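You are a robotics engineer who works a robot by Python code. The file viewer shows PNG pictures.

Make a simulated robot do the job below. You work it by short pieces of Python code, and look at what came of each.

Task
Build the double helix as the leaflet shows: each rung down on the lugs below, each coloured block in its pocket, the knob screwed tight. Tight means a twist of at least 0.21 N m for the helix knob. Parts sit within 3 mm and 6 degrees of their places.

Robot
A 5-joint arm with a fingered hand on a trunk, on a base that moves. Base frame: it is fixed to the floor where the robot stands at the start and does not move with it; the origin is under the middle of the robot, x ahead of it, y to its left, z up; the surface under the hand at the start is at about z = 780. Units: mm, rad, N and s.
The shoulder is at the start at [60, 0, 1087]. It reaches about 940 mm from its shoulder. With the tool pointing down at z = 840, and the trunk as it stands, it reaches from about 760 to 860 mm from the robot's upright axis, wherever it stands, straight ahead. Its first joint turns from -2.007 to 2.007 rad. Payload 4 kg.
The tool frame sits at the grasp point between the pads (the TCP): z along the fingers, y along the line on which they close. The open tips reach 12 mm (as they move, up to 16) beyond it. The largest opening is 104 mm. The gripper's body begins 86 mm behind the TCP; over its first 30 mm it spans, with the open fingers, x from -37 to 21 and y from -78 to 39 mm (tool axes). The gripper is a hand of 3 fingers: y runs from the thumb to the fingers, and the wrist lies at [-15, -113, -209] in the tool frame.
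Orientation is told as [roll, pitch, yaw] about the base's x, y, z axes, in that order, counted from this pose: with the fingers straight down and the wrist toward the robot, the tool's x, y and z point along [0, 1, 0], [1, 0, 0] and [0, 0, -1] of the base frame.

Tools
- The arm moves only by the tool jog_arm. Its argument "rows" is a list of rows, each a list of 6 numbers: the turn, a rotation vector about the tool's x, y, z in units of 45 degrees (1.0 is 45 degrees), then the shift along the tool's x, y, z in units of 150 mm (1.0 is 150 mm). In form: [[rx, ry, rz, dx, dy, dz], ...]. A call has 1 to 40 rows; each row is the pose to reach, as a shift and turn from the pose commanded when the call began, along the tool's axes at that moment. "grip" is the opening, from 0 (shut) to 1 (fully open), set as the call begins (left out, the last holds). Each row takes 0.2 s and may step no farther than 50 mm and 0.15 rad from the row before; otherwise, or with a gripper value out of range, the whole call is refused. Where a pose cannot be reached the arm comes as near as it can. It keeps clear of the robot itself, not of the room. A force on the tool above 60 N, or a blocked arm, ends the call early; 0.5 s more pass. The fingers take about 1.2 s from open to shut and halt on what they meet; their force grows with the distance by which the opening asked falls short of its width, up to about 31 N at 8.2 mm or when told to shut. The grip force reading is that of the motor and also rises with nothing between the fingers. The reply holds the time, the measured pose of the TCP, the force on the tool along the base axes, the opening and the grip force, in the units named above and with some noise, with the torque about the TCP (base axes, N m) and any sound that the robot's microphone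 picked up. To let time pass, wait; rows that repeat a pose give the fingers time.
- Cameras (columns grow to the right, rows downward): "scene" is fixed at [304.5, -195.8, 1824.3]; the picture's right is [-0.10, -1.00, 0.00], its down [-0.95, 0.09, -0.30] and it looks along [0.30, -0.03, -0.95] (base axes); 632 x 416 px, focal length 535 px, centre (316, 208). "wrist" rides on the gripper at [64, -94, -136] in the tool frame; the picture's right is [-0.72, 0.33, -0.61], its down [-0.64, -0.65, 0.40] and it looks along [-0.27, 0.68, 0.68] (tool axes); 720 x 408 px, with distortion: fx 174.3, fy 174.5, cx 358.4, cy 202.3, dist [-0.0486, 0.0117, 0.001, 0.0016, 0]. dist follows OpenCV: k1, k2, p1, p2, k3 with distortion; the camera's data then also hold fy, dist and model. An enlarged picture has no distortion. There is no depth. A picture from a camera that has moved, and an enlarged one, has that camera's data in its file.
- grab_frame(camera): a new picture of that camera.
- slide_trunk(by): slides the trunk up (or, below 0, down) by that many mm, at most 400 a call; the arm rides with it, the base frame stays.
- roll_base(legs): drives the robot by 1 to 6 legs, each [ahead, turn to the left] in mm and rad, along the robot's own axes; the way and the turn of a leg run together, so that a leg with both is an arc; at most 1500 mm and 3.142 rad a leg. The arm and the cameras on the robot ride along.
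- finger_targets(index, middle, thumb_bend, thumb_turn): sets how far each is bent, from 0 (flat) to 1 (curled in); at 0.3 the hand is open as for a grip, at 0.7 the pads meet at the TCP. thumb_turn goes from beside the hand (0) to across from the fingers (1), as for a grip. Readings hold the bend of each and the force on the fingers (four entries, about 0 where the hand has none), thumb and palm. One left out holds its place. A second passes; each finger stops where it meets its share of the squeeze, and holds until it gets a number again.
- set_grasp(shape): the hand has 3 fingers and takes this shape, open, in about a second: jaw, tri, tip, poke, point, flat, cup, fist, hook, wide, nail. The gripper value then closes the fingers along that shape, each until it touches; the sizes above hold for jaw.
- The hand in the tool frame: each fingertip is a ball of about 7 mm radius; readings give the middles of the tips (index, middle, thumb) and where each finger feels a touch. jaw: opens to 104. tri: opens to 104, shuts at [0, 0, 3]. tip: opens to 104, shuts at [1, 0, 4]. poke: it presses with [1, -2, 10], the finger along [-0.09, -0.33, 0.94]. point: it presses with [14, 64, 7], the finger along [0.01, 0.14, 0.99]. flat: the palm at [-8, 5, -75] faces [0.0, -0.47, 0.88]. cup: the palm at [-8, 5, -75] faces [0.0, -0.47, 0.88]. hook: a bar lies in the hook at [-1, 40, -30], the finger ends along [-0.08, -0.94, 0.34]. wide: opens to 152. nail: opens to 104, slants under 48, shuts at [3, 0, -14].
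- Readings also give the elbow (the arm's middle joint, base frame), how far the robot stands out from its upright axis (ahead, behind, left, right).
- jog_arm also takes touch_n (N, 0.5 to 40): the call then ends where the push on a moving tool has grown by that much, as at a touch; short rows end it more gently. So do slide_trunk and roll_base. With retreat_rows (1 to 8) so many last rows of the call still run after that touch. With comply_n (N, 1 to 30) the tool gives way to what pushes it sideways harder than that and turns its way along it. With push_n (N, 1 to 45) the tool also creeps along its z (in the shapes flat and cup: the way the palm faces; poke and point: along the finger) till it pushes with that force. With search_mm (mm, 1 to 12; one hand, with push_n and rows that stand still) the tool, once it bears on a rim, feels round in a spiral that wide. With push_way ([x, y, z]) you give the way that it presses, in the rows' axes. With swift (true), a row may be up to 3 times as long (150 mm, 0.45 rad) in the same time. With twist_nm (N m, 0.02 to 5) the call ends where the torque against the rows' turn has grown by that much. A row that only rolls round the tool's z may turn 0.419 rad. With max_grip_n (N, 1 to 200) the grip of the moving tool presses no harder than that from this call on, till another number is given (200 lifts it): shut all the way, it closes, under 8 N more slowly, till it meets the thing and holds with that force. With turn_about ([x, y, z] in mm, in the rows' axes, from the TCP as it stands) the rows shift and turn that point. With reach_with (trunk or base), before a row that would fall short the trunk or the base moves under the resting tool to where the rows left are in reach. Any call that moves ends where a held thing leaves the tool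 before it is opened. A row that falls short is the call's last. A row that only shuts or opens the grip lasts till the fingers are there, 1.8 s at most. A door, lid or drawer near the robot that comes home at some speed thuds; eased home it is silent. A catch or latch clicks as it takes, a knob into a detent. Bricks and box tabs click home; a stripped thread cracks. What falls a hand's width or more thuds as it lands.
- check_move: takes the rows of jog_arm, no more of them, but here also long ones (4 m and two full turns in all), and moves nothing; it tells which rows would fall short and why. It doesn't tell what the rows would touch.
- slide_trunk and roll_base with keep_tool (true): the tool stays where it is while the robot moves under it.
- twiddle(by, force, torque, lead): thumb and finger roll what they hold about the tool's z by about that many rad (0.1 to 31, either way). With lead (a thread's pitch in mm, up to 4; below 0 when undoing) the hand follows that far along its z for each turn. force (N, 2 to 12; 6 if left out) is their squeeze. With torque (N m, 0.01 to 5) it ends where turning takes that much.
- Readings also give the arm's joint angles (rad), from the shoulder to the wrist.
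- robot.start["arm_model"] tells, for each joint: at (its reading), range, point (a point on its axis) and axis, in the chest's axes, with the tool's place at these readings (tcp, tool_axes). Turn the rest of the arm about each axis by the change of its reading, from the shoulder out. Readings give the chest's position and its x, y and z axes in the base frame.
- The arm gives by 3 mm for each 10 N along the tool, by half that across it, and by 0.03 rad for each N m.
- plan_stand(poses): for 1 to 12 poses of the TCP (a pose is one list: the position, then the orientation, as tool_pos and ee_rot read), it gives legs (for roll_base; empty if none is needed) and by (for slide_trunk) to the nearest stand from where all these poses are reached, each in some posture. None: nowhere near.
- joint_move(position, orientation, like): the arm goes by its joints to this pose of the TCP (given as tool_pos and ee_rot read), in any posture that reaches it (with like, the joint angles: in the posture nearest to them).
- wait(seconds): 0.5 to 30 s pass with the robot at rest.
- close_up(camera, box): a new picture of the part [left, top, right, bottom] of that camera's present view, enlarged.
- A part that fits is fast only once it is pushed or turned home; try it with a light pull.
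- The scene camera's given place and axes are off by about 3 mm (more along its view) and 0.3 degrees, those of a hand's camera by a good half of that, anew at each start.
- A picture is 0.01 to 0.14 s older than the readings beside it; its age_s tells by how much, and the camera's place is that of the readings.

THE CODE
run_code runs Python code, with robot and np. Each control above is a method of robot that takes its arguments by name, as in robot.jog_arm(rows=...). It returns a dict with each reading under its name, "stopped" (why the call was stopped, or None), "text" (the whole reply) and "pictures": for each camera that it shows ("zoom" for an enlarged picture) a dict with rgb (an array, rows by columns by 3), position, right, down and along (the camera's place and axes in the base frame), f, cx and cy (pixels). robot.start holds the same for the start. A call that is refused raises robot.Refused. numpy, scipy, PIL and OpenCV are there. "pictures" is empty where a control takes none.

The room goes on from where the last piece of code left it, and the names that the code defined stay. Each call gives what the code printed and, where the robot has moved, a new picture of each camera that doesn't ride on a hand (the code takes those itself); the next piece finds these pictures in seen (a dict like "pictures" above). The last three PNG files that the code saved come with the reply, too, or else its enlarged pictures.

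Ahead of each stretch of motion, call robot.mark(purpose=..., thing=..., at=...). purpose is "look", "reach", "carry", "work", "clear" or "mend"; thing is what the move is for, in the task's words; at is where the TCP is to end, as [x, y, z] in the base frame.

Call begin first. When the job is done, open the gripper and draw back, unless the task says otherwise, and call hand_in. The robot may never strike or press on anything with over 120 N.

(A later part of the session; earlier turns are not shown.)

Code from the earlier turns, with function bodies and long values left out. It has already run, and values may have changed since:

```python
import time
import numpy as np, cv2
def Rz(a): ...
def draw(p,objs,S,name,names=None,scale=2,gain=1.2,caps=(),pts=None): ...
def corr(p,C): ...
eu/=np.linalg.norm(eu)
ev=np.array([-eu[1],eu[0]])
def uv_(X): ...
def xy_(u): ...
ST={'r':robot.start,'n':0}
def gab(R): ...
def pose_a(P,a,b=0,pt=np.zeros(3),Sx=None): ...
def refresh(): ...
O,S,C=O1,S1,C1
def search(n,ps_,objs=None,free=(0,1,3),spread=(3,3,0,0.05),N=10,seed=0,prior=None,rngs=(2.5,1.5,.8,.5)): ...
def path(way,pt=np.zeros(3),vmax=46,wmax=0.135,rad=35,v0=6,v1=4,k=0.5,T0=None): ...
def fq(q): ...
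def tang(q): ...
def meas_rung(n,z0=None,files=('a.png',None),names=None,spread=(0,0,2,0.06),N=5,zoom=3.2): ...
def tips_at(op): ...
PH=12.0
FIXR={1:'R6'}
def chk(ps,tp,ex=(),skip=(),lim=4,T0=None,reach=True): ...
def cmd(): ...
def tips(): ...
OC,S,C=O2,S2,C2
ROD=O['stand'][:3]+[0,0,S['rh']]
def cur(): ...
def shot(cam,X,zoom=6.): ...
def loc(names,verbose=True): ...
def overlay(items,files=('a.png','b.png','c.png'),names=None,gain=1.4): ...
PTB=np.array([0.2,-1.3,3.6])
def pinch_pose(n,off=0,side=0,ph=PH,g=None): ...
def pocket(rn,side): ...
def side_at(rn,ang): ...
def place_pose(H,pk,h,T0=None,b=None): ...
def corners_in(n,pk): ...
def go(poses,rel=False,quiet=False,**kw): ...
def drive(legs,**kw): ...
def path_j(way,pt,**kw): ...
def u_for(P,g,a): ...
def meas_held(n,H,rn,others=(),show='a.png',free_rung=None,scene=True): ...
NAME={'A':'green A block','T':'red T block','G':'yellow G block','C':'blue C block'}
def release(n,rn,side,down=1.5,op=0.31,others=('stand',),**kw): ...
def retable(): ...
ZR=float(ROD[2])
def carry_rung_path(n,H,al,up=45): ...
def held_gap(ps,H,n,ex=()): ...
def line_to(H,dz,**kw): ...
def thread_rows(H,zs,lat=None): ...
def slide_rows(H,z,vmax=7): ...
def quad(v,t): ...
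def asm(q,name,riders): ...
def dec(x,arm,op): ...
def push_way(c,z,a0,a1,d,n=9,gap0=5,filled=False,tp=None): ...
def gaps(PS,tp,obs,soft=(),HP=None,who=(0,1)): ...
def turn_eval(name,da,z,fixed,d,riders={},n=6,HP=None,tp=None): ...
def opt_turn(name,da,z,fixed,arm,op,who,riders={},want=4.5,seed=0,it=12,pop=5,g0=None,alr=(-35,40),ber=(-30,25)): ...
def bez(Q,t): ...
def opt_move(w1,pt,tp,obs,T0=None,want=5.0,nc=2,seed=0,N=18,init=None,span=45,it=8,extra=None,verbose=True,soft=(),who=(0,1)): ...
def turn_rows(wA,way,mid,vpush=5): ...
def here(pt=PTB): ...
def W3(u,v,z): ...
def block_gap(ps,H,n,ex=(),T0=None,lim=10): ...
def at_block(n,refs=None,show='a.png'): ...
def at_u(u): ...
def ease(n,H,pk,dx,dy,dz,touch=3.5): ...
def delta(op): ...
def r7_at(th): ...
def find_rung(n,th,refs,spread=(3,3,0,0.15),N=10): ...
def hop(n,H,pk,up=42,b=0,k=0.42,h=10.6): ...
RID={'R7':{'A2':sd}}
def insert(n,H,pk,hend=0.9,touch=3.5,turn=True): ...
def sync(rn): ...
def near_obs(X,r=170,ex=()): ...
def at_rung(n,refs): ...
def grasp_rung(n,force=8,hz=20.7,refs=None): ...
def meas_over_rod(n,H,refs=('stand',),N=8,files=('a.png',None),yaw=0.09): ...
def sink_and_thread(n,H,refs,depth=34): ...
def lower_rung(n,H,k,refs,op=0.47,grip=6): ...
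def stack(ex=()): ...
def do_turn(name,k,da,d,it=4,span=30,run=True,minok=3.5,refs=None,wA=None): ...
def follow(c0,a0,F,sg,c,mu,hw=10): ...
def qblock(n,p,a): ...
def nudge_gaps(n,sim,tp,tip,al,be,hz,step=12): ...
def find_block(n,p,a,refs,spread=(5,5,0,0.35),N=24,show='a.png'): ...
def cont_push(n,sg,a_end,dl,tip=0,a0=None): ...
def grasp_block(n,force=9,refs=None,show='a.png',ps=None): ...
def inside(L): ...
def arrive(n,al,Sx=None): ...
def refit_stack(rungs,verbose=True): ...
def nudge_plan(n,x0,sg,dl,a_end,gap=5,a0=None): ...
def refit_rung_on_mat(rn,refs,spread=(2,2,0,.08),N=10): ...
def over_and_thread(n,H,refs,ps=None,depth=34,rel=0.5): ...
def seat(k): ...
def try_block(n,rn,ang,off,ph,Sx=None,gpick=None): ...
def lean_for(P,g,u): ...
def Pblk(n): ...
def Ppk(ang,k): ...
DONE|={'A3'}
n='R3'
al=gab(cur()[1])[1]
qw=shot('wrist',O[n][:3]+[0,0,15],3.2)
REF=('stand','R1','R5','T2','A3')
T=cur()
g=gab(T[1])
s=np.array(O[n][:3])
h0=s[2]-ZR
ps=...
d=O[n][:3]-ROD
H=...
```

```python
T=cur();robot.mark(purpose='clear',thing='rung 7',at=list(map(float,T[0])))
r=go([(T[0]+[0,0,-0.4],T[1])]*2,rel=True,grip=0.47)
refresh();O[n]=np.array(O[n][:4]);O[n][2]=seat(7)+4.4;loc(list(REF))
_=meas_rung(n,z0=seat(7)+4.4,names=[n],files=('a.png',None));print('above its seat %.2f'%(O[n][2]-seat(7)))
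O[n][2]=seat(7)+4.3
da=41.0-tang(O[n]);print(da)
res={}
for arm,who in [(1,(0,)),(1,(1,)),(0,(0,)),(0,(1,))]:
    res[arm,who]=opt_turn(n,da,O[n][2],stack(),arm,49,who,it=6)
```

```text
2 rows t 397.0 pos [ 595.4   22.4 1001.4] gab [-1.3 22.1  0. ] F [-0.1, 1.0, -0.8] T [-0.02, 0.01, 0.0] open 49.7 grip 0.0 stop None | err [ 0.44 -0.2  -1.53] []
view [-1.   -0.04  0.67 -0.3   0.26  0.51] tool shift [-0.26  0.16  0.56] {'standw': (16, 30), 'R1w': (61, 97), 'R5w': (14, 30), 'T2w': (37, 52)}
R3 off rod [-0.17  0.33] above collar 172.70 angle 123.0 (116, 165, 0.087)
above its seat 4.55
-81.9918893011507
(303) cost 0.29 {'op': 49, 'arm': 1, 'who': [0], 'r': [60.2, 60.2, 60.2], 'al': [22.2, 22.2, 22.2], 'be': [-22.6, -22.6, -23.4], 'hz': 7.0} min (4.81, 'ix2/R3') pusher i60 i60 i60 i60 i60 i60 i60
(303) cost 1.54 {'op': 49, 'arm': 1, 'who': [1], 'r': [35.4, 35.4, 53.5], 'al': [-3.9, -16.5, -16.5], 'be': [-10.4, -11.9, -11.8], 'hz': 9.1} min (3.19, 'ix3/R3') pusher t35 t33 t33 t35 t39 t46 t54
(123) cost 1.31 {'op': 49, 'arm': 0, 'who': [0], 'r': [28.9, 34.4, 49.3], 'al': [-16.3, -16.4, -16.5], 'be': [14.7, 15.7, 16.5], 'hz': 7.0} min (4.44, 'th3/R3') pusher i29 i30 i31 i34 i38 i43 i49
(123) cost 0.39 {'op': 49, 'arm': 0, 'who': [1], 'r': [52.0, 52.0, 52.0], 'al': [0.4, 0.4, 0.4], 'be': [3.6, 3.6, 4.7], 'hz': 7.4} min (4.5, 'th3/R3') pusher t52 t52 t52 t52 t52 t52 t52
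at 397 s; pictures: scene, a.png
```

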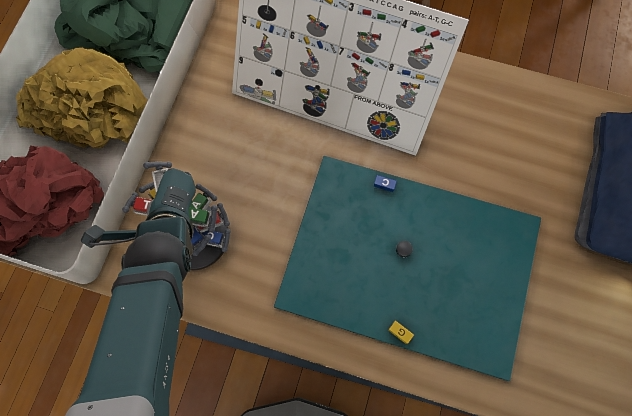

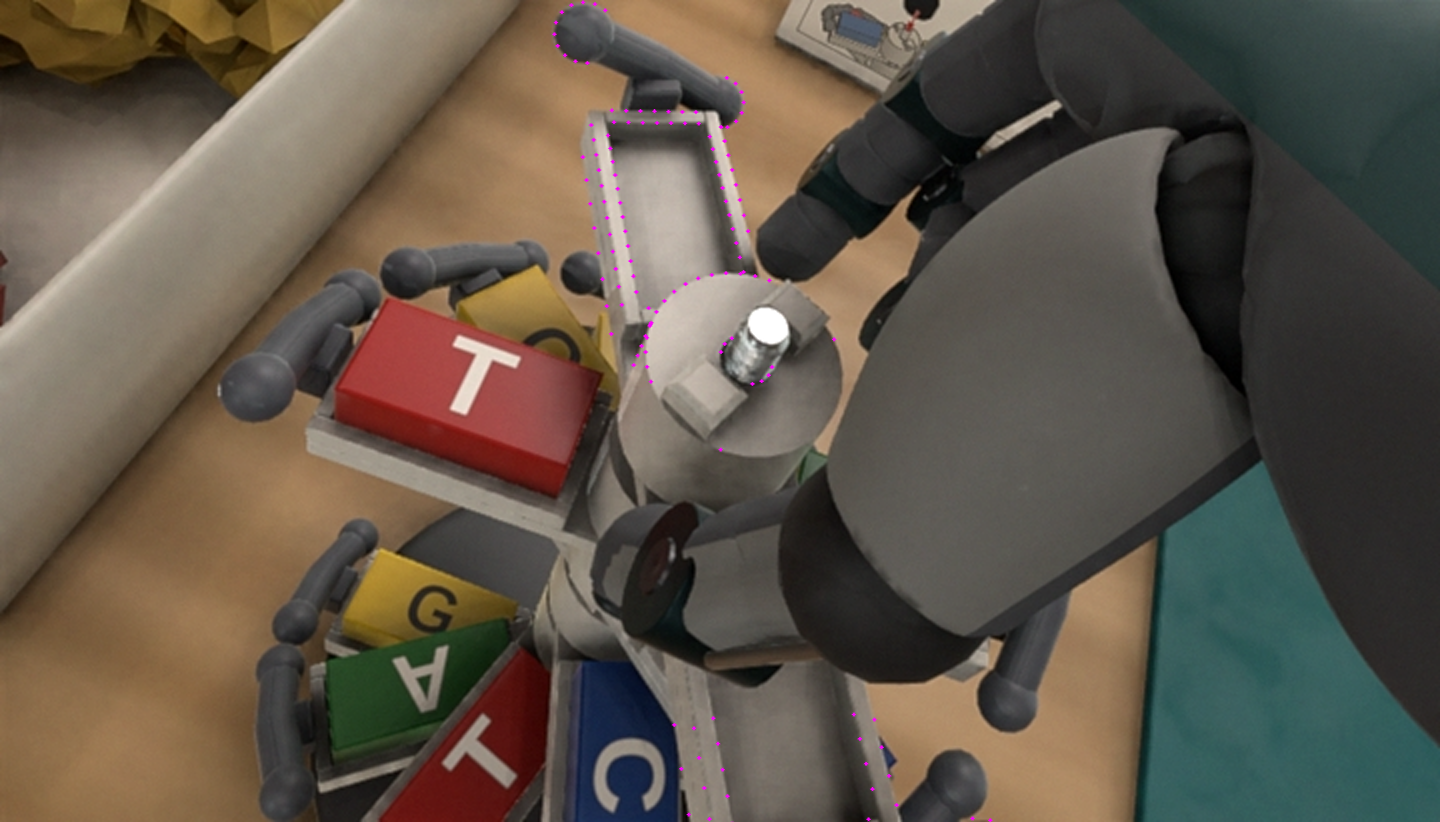

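```python
tp=tips();obs={**stack(),n:O[n]}
qend=np.r_[O[n][:2],seat(7),O[n][3]+np.radians(da)];obs2={**stack(),n:qend}
cand={}
for key,d in [('thumb',res[0,(1,)][1]),('thumb2',dict(op=49,arm=0,who=[1],r=(50,50,50),al=(8,6,4),be=(6,6,6),hz=7.2)),('index',dict(op=49,arm=1,who=[0],r=(48,48,48),al=(12,10,10),be=(-10,-20,-20),hz=7))]:
    a0=tang(O[n])+180*d['arm']
    PS,gp,way,cr=turn_eval(n,da,O[n][2],stack(),d,n=13,tp=tp);print(key,gp[::2])
    way,aa,mid,cr=push_way(O['stand'],O[n][2],a0,a0+da,d,n=12,tp=tp,gap0=6)
    print(key,'start',(uv_(way[0][0])-uv_(ROD)).round(0),round(way[0][0][2]-O[n][2]),'end',(uv_(way[-1][0])-uv_(ROD)).round(0))
    wA=opt_move(way[0],mid,tp,obs,it=4,span=45,want=5.5)
    Tend=pose_a(*way[-1],mid)
    wE=opt_move((np.r_[xy_([-110,240]),1010],0,0),mid,tp,obs2,T0=Tend,it=3,span=70,soft=(n,),who=d['who'])
    cand[key]=(wA,wE,way,mid,d)
```

```text
thumb [(10.31, 'md2/R3'), (7.19, 'th3/R3'), (6.47, 'th3/R3'), (5.81, 'th3/R3'), (5.26, 'th3/R3'), (4.85, 'th3/R3'), (4.58, 'th3/R3')]
thumb start [-66.  57.] 5 end [14. 79.]
length 111 (straight 88) cost 124 ends 2.82 5.24 min inside (5.5, 'ix3/R3')  ctl [-2.0, 39.0, 23.0, -12.0, -7.0, -27.0, 20.0, 33.0, -5.0, -3.0]
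length 132 (straight 129) cost 136 ends 8.65 76.3 min inside (-1.3, 'th3/R3')  ctl [-13.0, 14.0, 16.0, 3.0, 6.0, 0.0, 1.0, 0.0, 1.0, -1.0]
thumb2 [(8.26, 'md2/R3'), (6.88, 'th3/R3'), (6.33, 'th3/R3'), (5.82, 'th3/R3'), (5.37, 'th3/R3'), (4.99, 'th3/R3'), (4.68, 'th3/R3')]
thumb2 start [-58.  58.] 3 end [15. 79.]
length 103 (straight 84) cost 112 ends 2.82 5.25 min inside (5.5, 'ix3/R3')  ctl [2.0, 17.0, 27.0, 7.0, 7.0, 8.0, -9.0, 41.0, 8.0, 0.0]
length 130 (straight 127) cost 136 ends 8.69 76.3 min inside (9.71, 'th3/R3')  ctl [-8.0, 10.0, 16.0, 5.0, 7.0, -3.0, 1.0, 3.0, 8.0, 3.0]
index [(5.64, 'md2/R3'), (4.01, 'md2/R3'), (6.79, 'ix2/R3'), (6.01, 'ix2/R3'), (5.47, 'ix2/R3'), (5.05, 'ix2/R3'), (4.66, 'ix2/R3')]
index start [ 54. -57.] 2 end [-12. -75.]
length 98 (straight 82) cost 107 ends 2.82 5.29 min inside (4.92, 'th3/R3')  ctl [0.0, -18.0, 13.0, 5.0, 9.0, -11.0, 8.0, 43.0, 4.0, 9.0]
length 223 (straight 220) cost 233 ends 8.73 76.3 min inside (4.4, 'ix2/R3')  ctl [-16.0, 3.0, 29.0, -1.0, -11.0, 5.0, 0.0, 3.0, 5.0, -1.0]
at 397 s; pictures: none, as the robot has not moved
```

```python
wA,wE,way,mid,d=cand['thumb2']
do_turn(n,7,da,d,run=True,wA=wA,minok=4,refs=['stand','R1','T2','R5','C1'])
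```

```text
push: least gap (4.56, 'th3/R3')
approach 16 (4.01, 'ix3/R3') push 19
[-6.  2.] 23 22 1 | [-19.  11.] 31 22 4 | [-27.  21.] 36 22 5 | [-34.  31.] 37 20 6 | [-40.  42.] 34 18 6 | [-47.  50.] 25 14 6 | [-55.  57.] 10 10 6 | [-58.  58.] 3 8 6 | [-45.  71.] 3 7 6 | [-28.  81.] 3 6 6 | [-9. 85.] 3 5 6 | [ 9. 82.] 3 4 6 | 
 ['every row is in reach', 'every row is in reach']
35 rows t 405.6 pos [662.1 -21.4 985.8] gab [16.1  4.   5.9] F [0.0, -1.1, 0.7] T [0.0, 0.01, -0.04] open 49.4 grip 0.1 stop None | err [-0.17  0.11  0.19] []
view [ 0.01 -0.52  1.06  0.32  0.49 -0.52] tool shift [ 0.46  0.57 -0.49] {'standw': (5, 14), 'R1w': (12, 37), 'T2w': (10, 16), 'R5w': (16, 47), 'C1w': (7, 10)}
R3 off rod [0.09 0.61] above collar 167.96 angle 35.9 (117, 177, 0.065)
above its seat -0.19
at 406 s; pictures: scene, a.png, b.png
```

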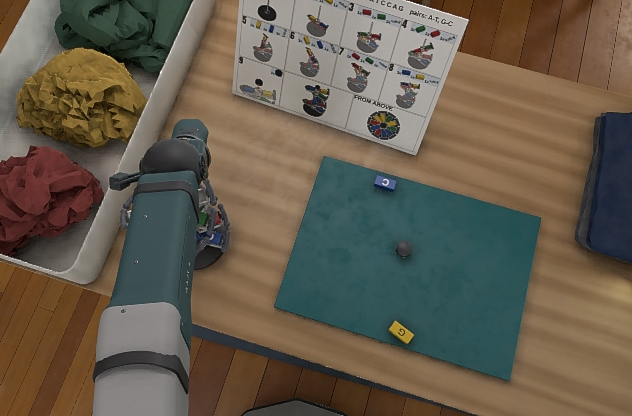

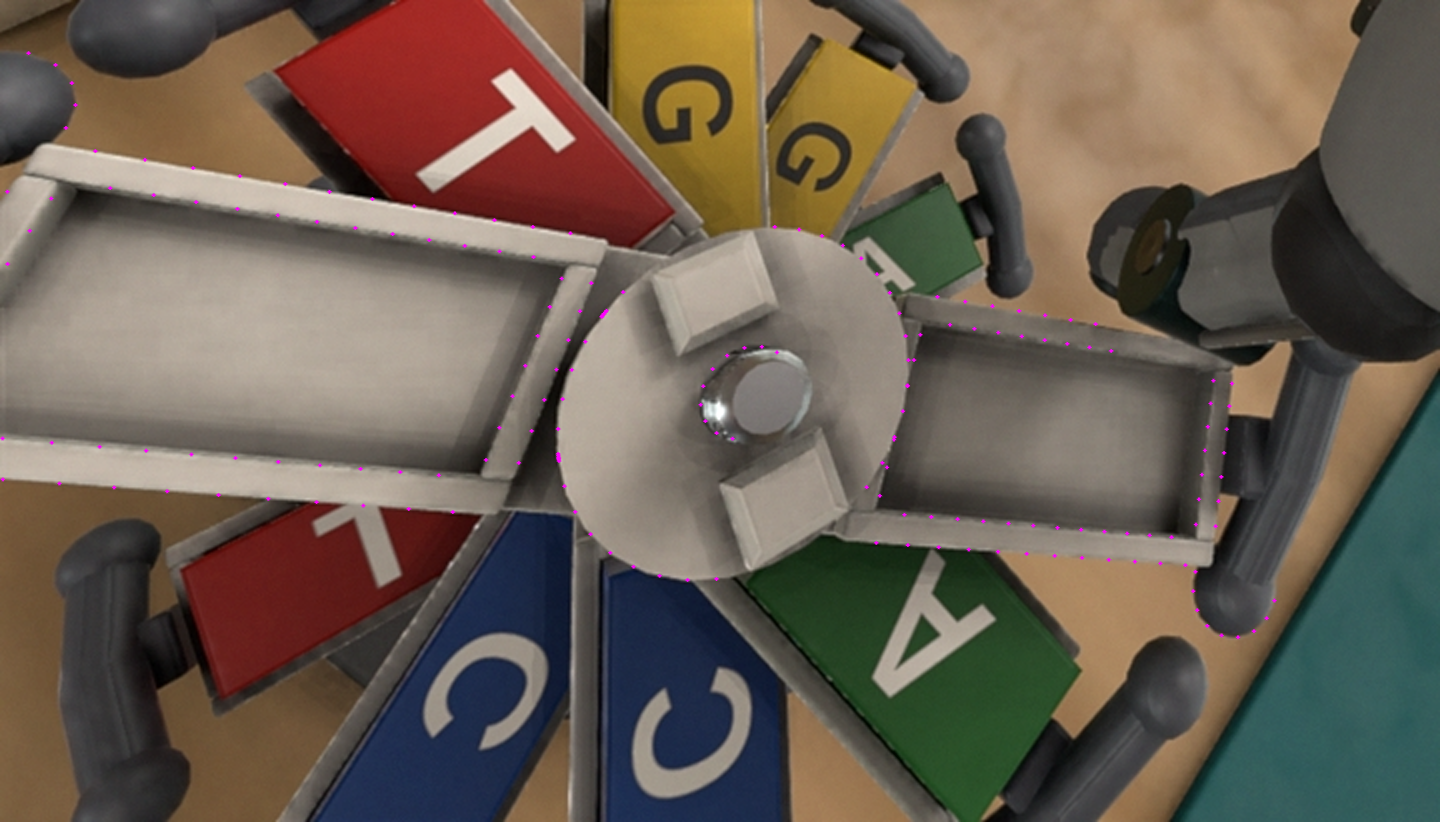

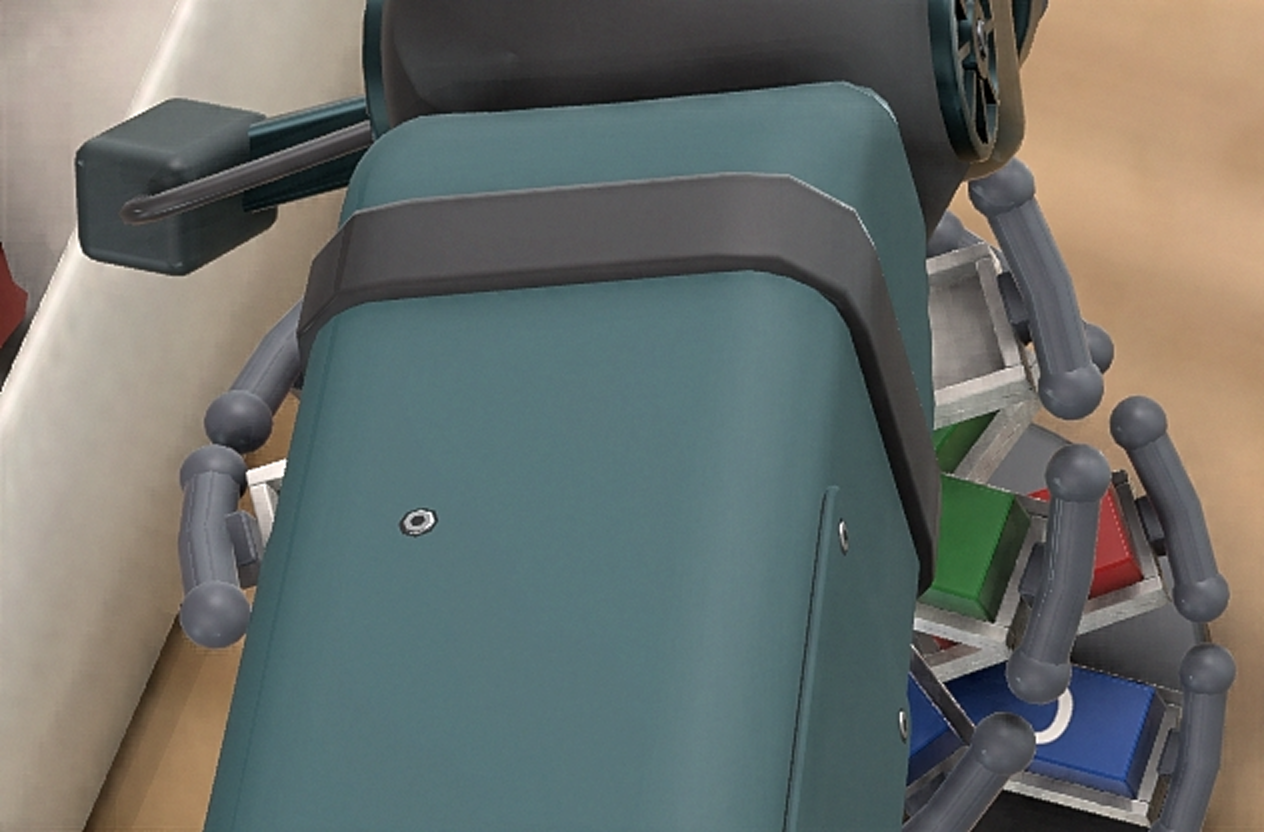

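```python
O['R3'][:2]=O['stand'][:2];O['R3'][2]=seat(7);DONE|={'R3'};FIXR[7]='R3';RID['R3']={}
n='C2';P,a,g=pinch_pose(n,0,0,PH,g=0);print(a,g)
s=cur()[0]+cur()[1]@PTB;print(here(PTB))
way=[(s+np.r_[-3*eu+14*ev,18],4,6),(W3(-150,290,1000),2,4),(P+[0,0,80],a,0),(P,a,0)]
ps=path(way,pt=PTB,rad=[16,70,45],v0=4,v1=3.3,k=0.42)
cl=chk(ps,tips(),lim=16);cl2=chk(ps,tips_at(36),lim=16,reach=False)
```

```text
-2.582152598126082 -1.0231211193049035
[-235.08  237.85  981.91]
18 rows; every row is in reach ; gaps {('th3', 'R3'): (5.2, 4), ('th2', 'R3'): (15.2, 5), ('th3', 'C2'): (14.2, 68), ('ix2', 'floor'): (14.7, 69)}
18 rows;  ; gaps {('th3', 'R3'): (10.5, 4), ('th2', 'R3'): (15.7, 5), ('th3', 'C2'): (7.7, 68), ('ix3', 'C2'): (9.3, 68), ('ix2', 'floor'): (13.2, 69)}
at 406 s; pictures: scene
```

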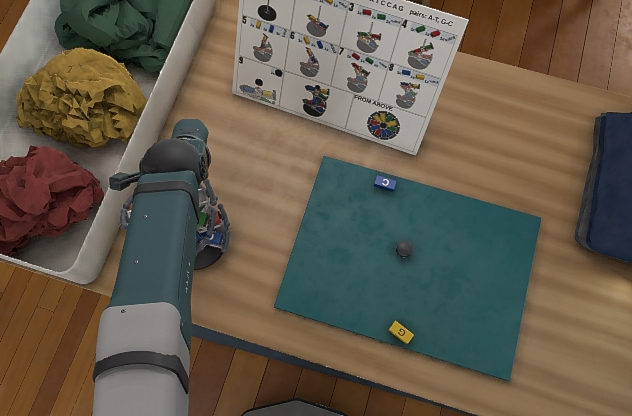

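```python
way=[(s+np.r_[-6*eu+20*ev,26],4,6),(W3(-150,300,1003),2,4),(P+[0,0,80],a,0),(P,a,0)]
ps=path(way,pt=PTB,rad=[17,70,45],v0=4,v1=3.3,k=0.42)
cl=chk(ps,tips(),lim=16);cl2=chk(ps,tips_at(36),lim=16,reach=False)
if min(v[0] for v in list(cl.values())+list(cl2.values()))>6:
    robot.mark(purpose='reach',thing=NAME['C'],at=list(map(float,ps[-1][0])))
    r=go(ps,rel=0.6,grip=0.35)
    d_=at_block(n,refs=('knob','G3','stand'))
    qs=shot('scene',O['R5'][:3]+[0,0,10],4.2)
    for k in ['R3','R1','R5','R4','R7','R2','R6']:
        q,e=search(k,[qs],free=(3,),spread=(0,0,0,0.05),N=6);O[k]=q;sync(k);print(k,'%.1f'%(tang(q)%180),e)
    draw(corr(qs,C),O,S,'b.png',names=['R3','R1','stand'],caps=qs['caps'],gain=1.3)
```

```text
18 rows; every row is in reach ; gaps {('th3', 'R3'): (8.1, 0), ('th3', 'C2'): (14.2, 68), ('ix2', 'floor'): (14.7, 69)}
18 rows;  ; gaps {('th3', 'R3'): (13.7, 0), ('th3', 'C2'): (7.7, 68), ('ix3', 'C2'): (9.3, 68), ('ix2', 'floor'): (13.2, 69)}
18 rows t 409.5 pos [ 664.8 -369.7  802.7] gab [-0.9 -2.7  0.2] F [-0.5, 0.9, -0.2] T [0.02, -0.01, 0.02] open 37.7 grip 0.0 stop None | err [-0.89  0.39 -2.05] []
view [0. 0. 0. 0. 0. 0.] tool shift [0. 0. 0.] {}
C2 moved [0.17 0.68 0.   0.05] angle -1.0 (36, 57, 0.097)
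pinch in block frame [ 0.95 -0.04 10.06]
R3 35.7 (153, 251, 0.158)
R1 1.0 (55, 101, 0.176)
R5 146.1 (51, 106, 0.203)
R4 111.4 (46, 81, 0.14)
R7 74.3 (35, 69, 0.212)
R2 37.5 (38, 80, 0.186)
R6 2.2 (39, 66, 0.115)
at 410 s; pictures: scene, a.png, b.png
```

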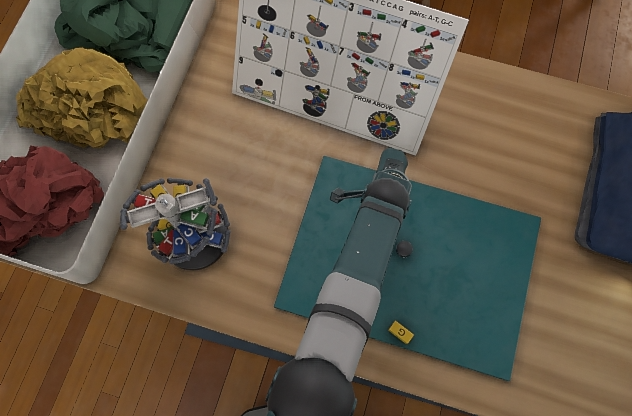

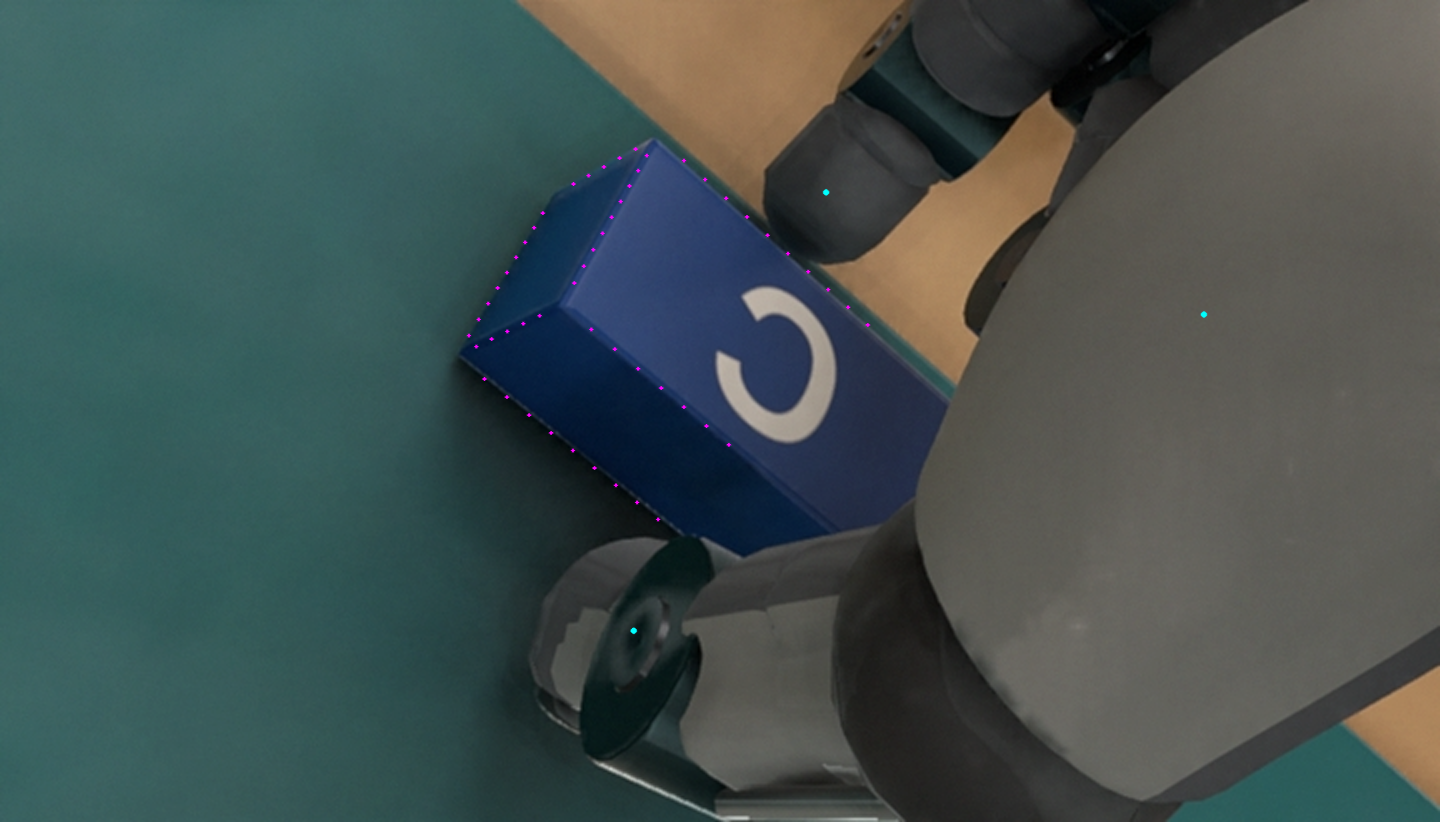

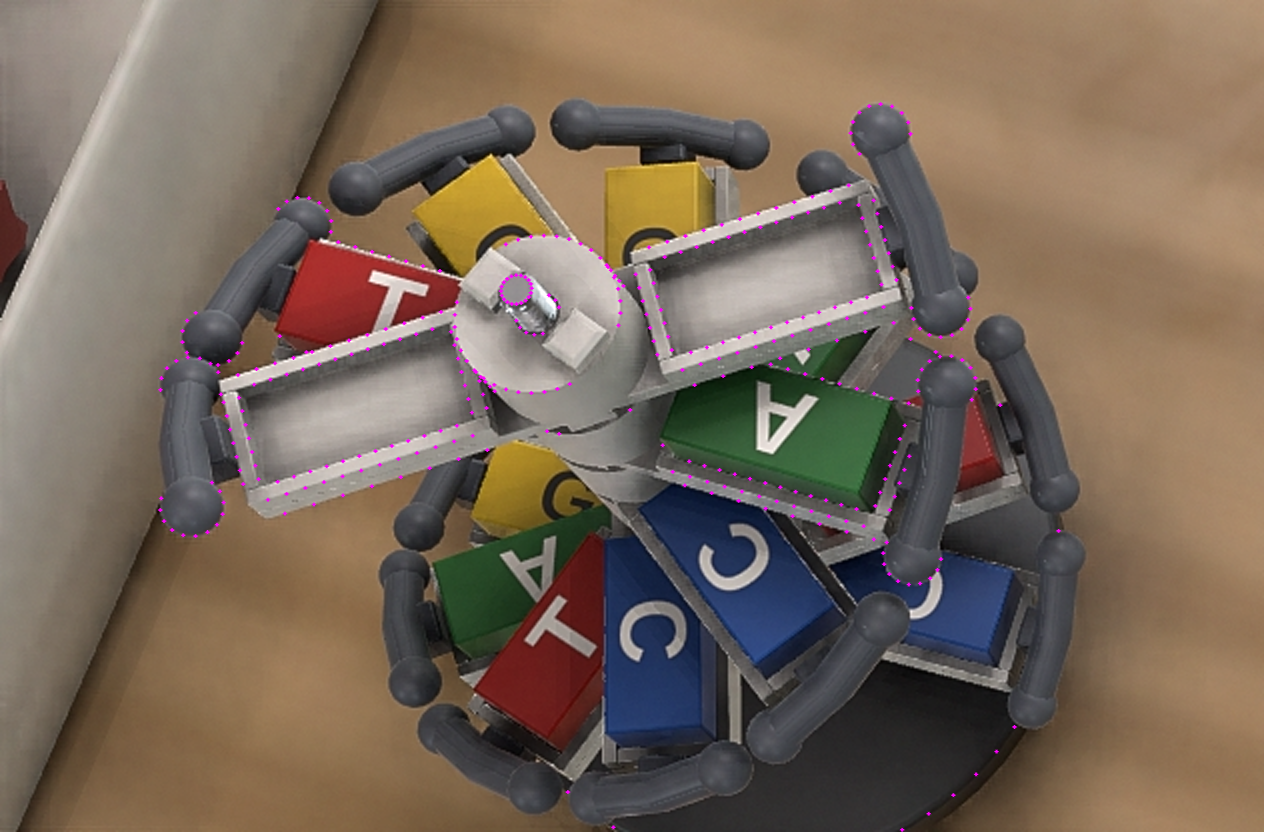

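```python
T=cur()
H=grasp_block(n,force=9,refs=('knob',),ps=[(T[0]+[0,0,1.5],T[1]),(T[0]+[0,0,2.3],T[1])])
rn='R3';side=side_at(rn,219.5);pk=pocket(rn,side)
w_,qb,gh=place_pose(H,pk,10.6,b=0);s=np.array(O[n][:3]);g=gab(cur()[1]);print(w_[1:],fq(qb)[4:],gh,uv_(w_[0]),w_[0][2])
way=[(s+[0,0,80],g[1],0),(W3(-110,235,1035),-3,0),(w_[0]+[0,0,58],w_[1],0),w_]
ps=path(way,pt=H[0],rad=[40,80,28],v0=4,v1=3,k=0.42)
cl=chk(ps,tips(),ex=(n,),lim=14);bg=block_gap(ps,H,n,lim=20);print(bg)
```

```text
2 rows t 410.4 pos [ 665.8 -369.9  805.5] gab [-0.9 -2.7  0.1] F [-0.9, -0.2, 0.4] T [0.0, -0.01, 0.01] open 22.8 grip 0.0 stop None | err [0.86 0.25 1.03] []
view [0. 0. 0. 0. 0. 0.] tool shift [0. 0. 0.] {}
C2 moved [-0.68 -0.64  0.   -1.09] angle -2.1 (32, 52, 0.109)
pinch in block frame [-0.44 -0.2  13.41] tilt [ 0.3  -0.36] {'C2w': (40, 49)} template (165, 49) tips [ 0.02 16.11  3.98] [ -0.04 -17.87   2.98]
(-3.843285216572418, 0) [-0.58 -0.43] 36.392230634948646 [-283.35  135.47] 990.524763059652
22 rows; every row is in reach ; gaps {('th3', 'R3'): (12.7, 91), ('ix3', 'R3'): (12.2, 91)}
{'R3': (4.9, 89), 'stand': (18.8, 91), 'R1': (14.6, 91)}
at 410 s; pictures: scene, a.png
```

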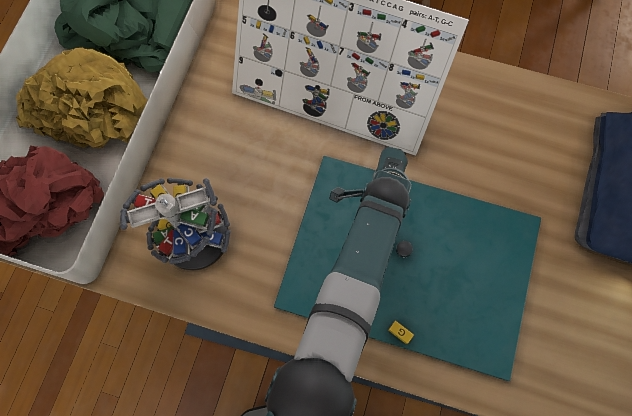

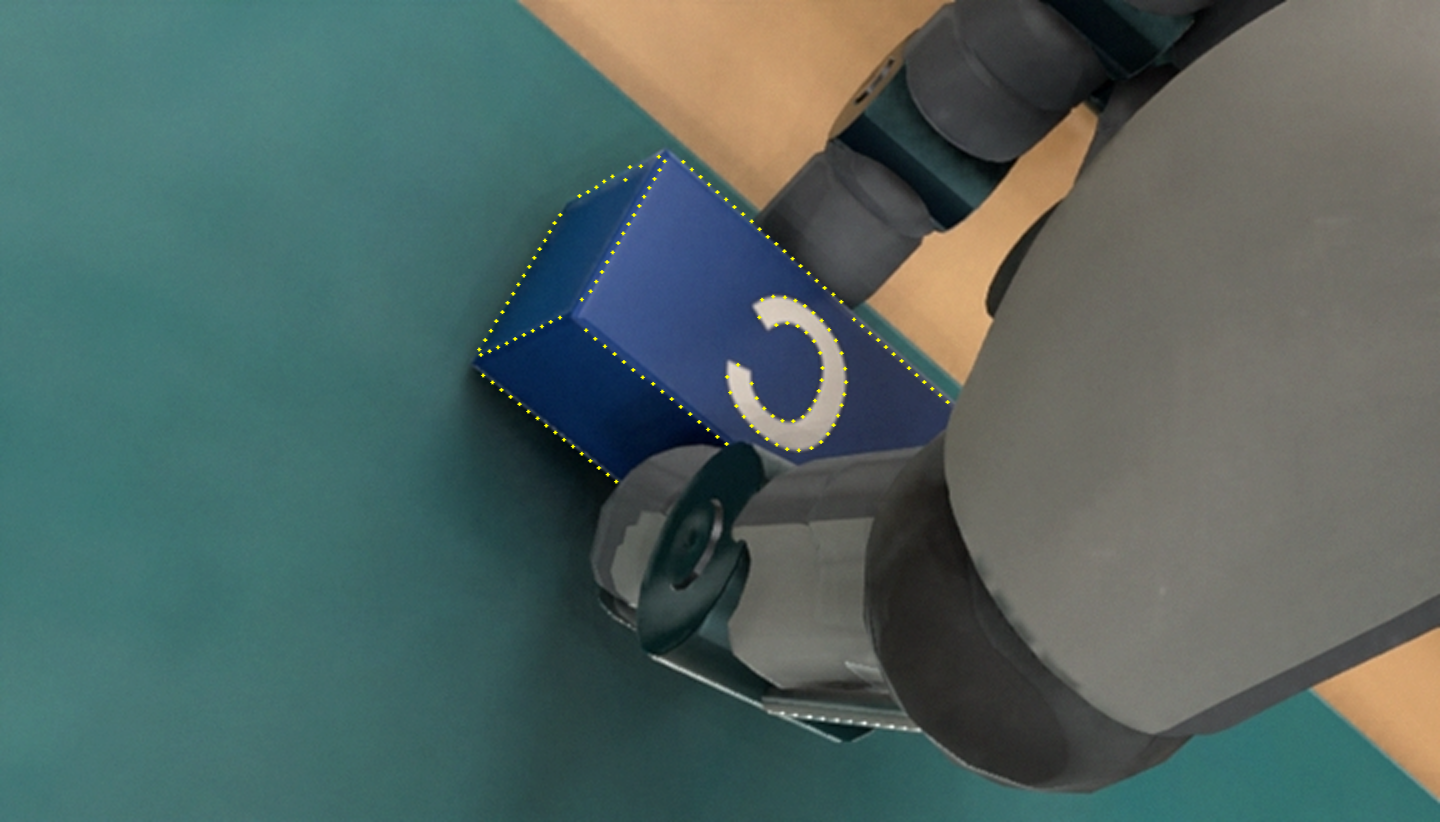

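```python
robot.mark(purpose='carry',thing=NAME['C'],at=list(map(float,ps[-1][0]+[0,0,-10])))
r=go([cur()]+ps,rel=0.8)
OTH=('stand','R1','T2','R5')
H=meas_held(n,H,rn,OTH,free_rung=(3,));pk=pocket(rn,side);L=corners_in(n,pk)
```

```text
23 rows t 415.6 pos [ 586.    63.5 1010.4] gab [36.4 -3.9  0. ] F [0.4, 0.2, 0.1] T [-0.01, -0.04, -0.01] open 15.3 grip 9.0 stop None | err [-0.13 -2.35  3.17] []
view [ 0.6 -1.9  1.6 -0.3  0.7 -0.4] in-hand change [-0.44  0.36  0.18] [-0.18 -0.68 -0.2 ] {'R3w': (53, 65), 'standw': (17, 27), 'R1w': (46, 91), 'T2w': (4, 11), 'R5w': (30, 74), 'R3s': (126, 141)} {'C2w': (121, 150), 'C2s': (18, 29)} rung moved [0.   0.   0.   0.26]
middle in pocket frame [ 1.82  0.15 13.63] yaw -0.0 x -19.18 22.82 y -9.86 10.16 z [14.2 14.  13.2 13. ]
at 416 s; pictures: scene, a.png
```

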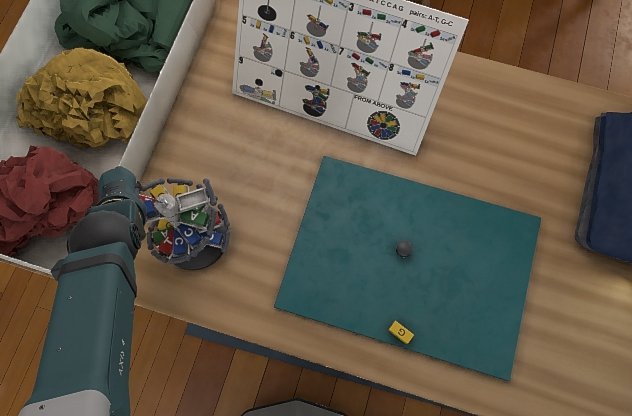

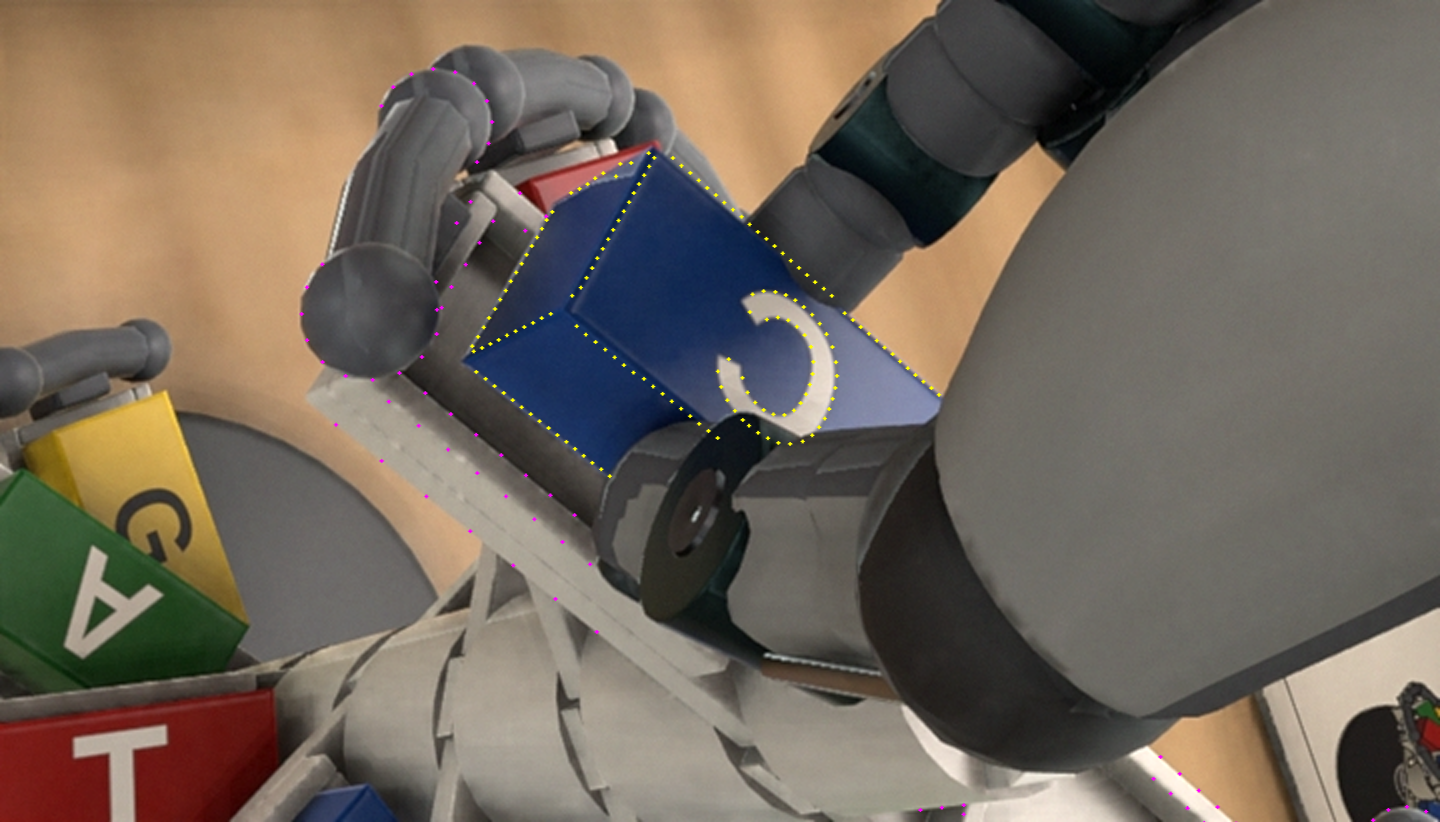

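```python
print(cur()[0]-cmd()[0])
r=insert(n,H,pk,hend=0.5)
H=meas_held(n,H,rn,OTH,free_rung=(3,));pk=pocket(rn,side);L=corners_in(n,pk);print(inside(L),tang(O[rn]))
```

```text
[-1.03 -0.37  1.31]
6 rows t 417.2 pos [584.9  63.8 999.4] gab [36.4 -3.9  0. ] F [0.1, -0.7, -0.1] T [0.07, -0.02, 0.02] open 15.3 grip 8.9 stop None | err [ 0.21 -1.39 -0.64] []
view [ 1.  -0.7 -0.   0.1  0.7  1.6] in-hand change [-0.12 -0.18  0.12] [ 0.55 -0.31 -0.42] {'R3w': (43, 53), 'standw': (17, 28), 'R1w': (47, 92), 'T2w': (4, 13), 'R5w': (30, 75), 'R3s': (129, 142)} {'C2w': (122, 140), 'C2s': (12, 22)} rung moved [0.   0.   0.   0.11]
middle in pocket frame [0.8  0.18 2.9 ] yaw 0.2 x -20.23 21.83 y -9.9 10.27 z [3.5 3.5 2.3 2.3]
True 36.06968858648483
at 417 s; pictures: scene, a.png
```

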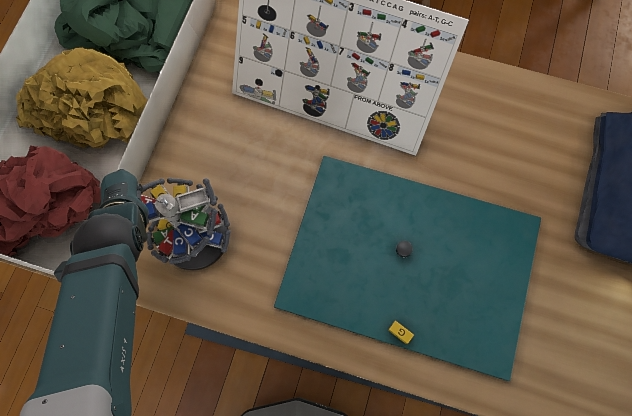

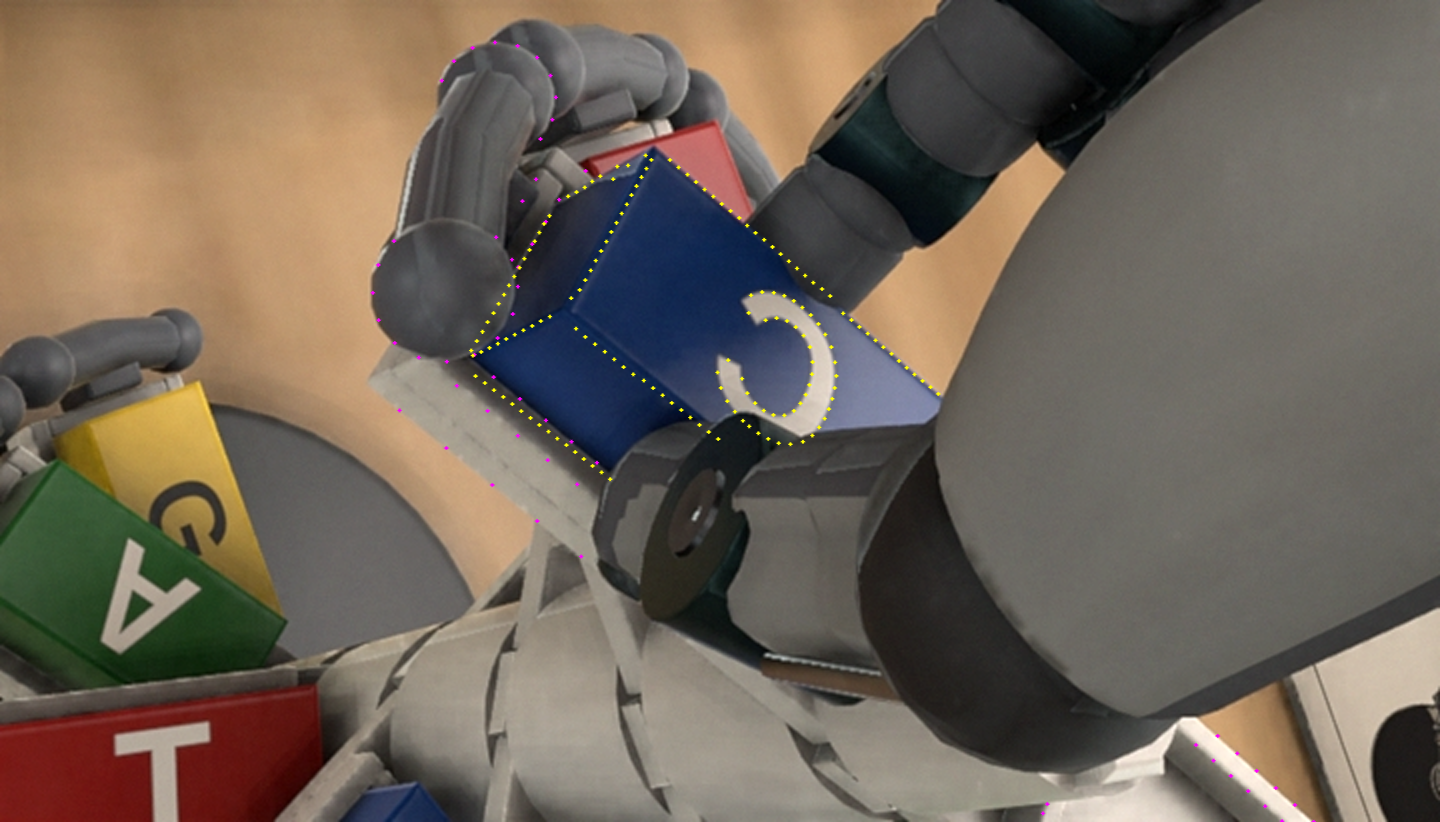

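```python
T=cur();Rk=Rz(pk[3])
ps=[(T[0]+Rk@[dx,dy,0]+[0,0,dz],T[1]) for dx,dy,dz in((-0.6,0,-1.0),(-0.6,-0.3,-2.0),(-0.6,-1.5,-2.2),(-0.5,-2.9,-2.2))]
r=go(ps,rel=True,touch_n=3.5)
O[rn][3]+=np.radians(2.5)
H=meas_held(n,H,rn,OTH,free_rung=(3,));pk=pocket(rn,side);L=corners_in(n,pk);print(inside(L),tang(O[rn]))
```

```text
4 rows t 418.3 pos [580.5  65.5 995.9] gab [36.4 -3.9 -0.1] F [0.0, 0.3, 0.5] T [0.0, 0.0, 0.02] open 15.3 grip 9.2 stop None | err [ 1.46  0.86 -1.09] []
view [ 2.3  1.4 -3.9 -1.  -0.5  0.8] in-hand change [ 0.04 -0.36 -0.42] [ 0.45  0.54 -2.1 ] {'R3w': (30, 57), 'standw': (16, 29), 'R1w': (22, 78), 'T2w': (7, 12), 'R5w': (32, 73), 'R3s': (56, 143)} {'C2w': (107, 129), 'C2s': (11, 20)} rung moved [0.   0.   0.   0.78]
middle in pocket frame [-0.14 -0.53  0.55] yaw -1.1 x -21.33 21.05 y -10.94 9.88 z [0.8 1.  0.1 0.3]
False 39.3502350123116
at 418 s; pictures: scene, a.png
```

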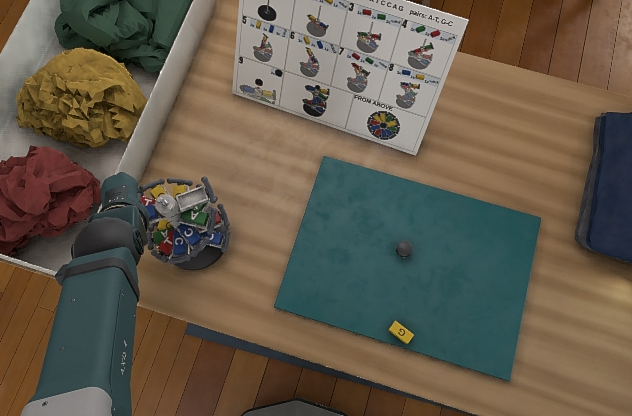

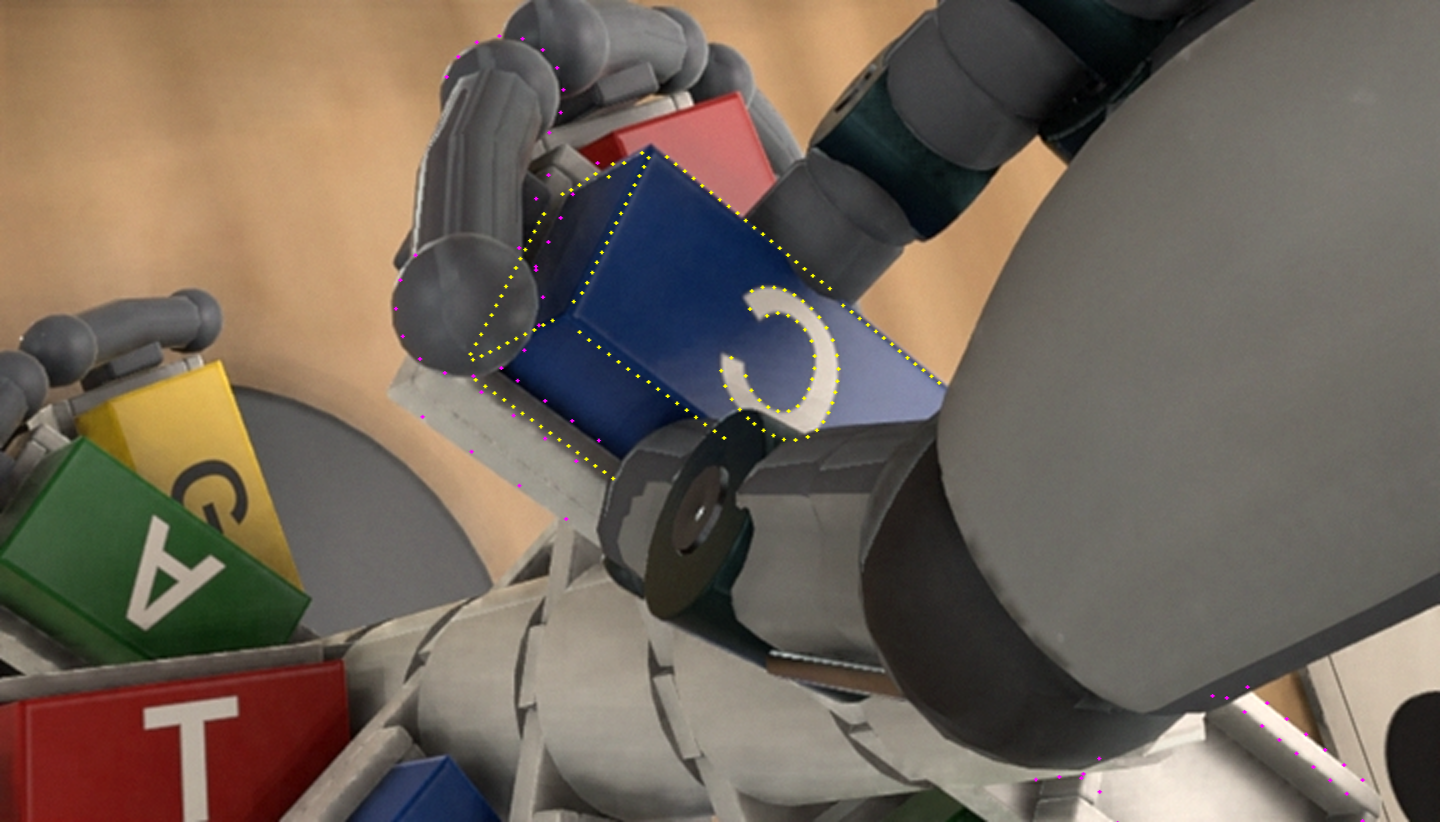

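```python
release(n,rn,side,down=0.0,op=0.31,others=OTH)
qs=shot('scene',O['R5'][:3]+[0,0,10],4.2)
for k in ['R3','R1','R5']:
    q,e=search(k,[qs],free=(3,),spread=(0,0,0,0.05),N=6);O[k]=q;sync(k);print(k,'%.1f'%(tang(q)%180),e)
```

```text
3 rows t 419.7 pos [580.5  65.6 995.8] gab [36.4 -3.9  0. ] F [0.0, 0.1, -0.2] T [0.03, 0.01, -0.01] open 32.1 grip 0.2 stop None | err [ 1.29  0.67 -0.62] ['mean force: [0.34, -0.01, 0.18]']
R3 moved [-0.5  -0.04  0.    0.33] angle 39.7 {'R3w': (55, 62), 'standw': (17, 30), 'R1w': (19, 74), 'T2w': (7, 13), 'R5w': (31, 75), 'R3s': (146, 163)} {'C2w': (29, 30), 'C2s': (10, 20)}
middle in pocket frame [-0.1  -0.68  0.33] yaw -0.6 x -21.2 21.0 y -10.9 9.53 z [-0.1  0.6  0.1  0.7]
R3 39.7 (126, 163, 0.098)
R1 2.2 (30, 65, 0.193)
R5 146.0 (55, 113, 0.191)
at 420 s; pictures: scene, a.png
```

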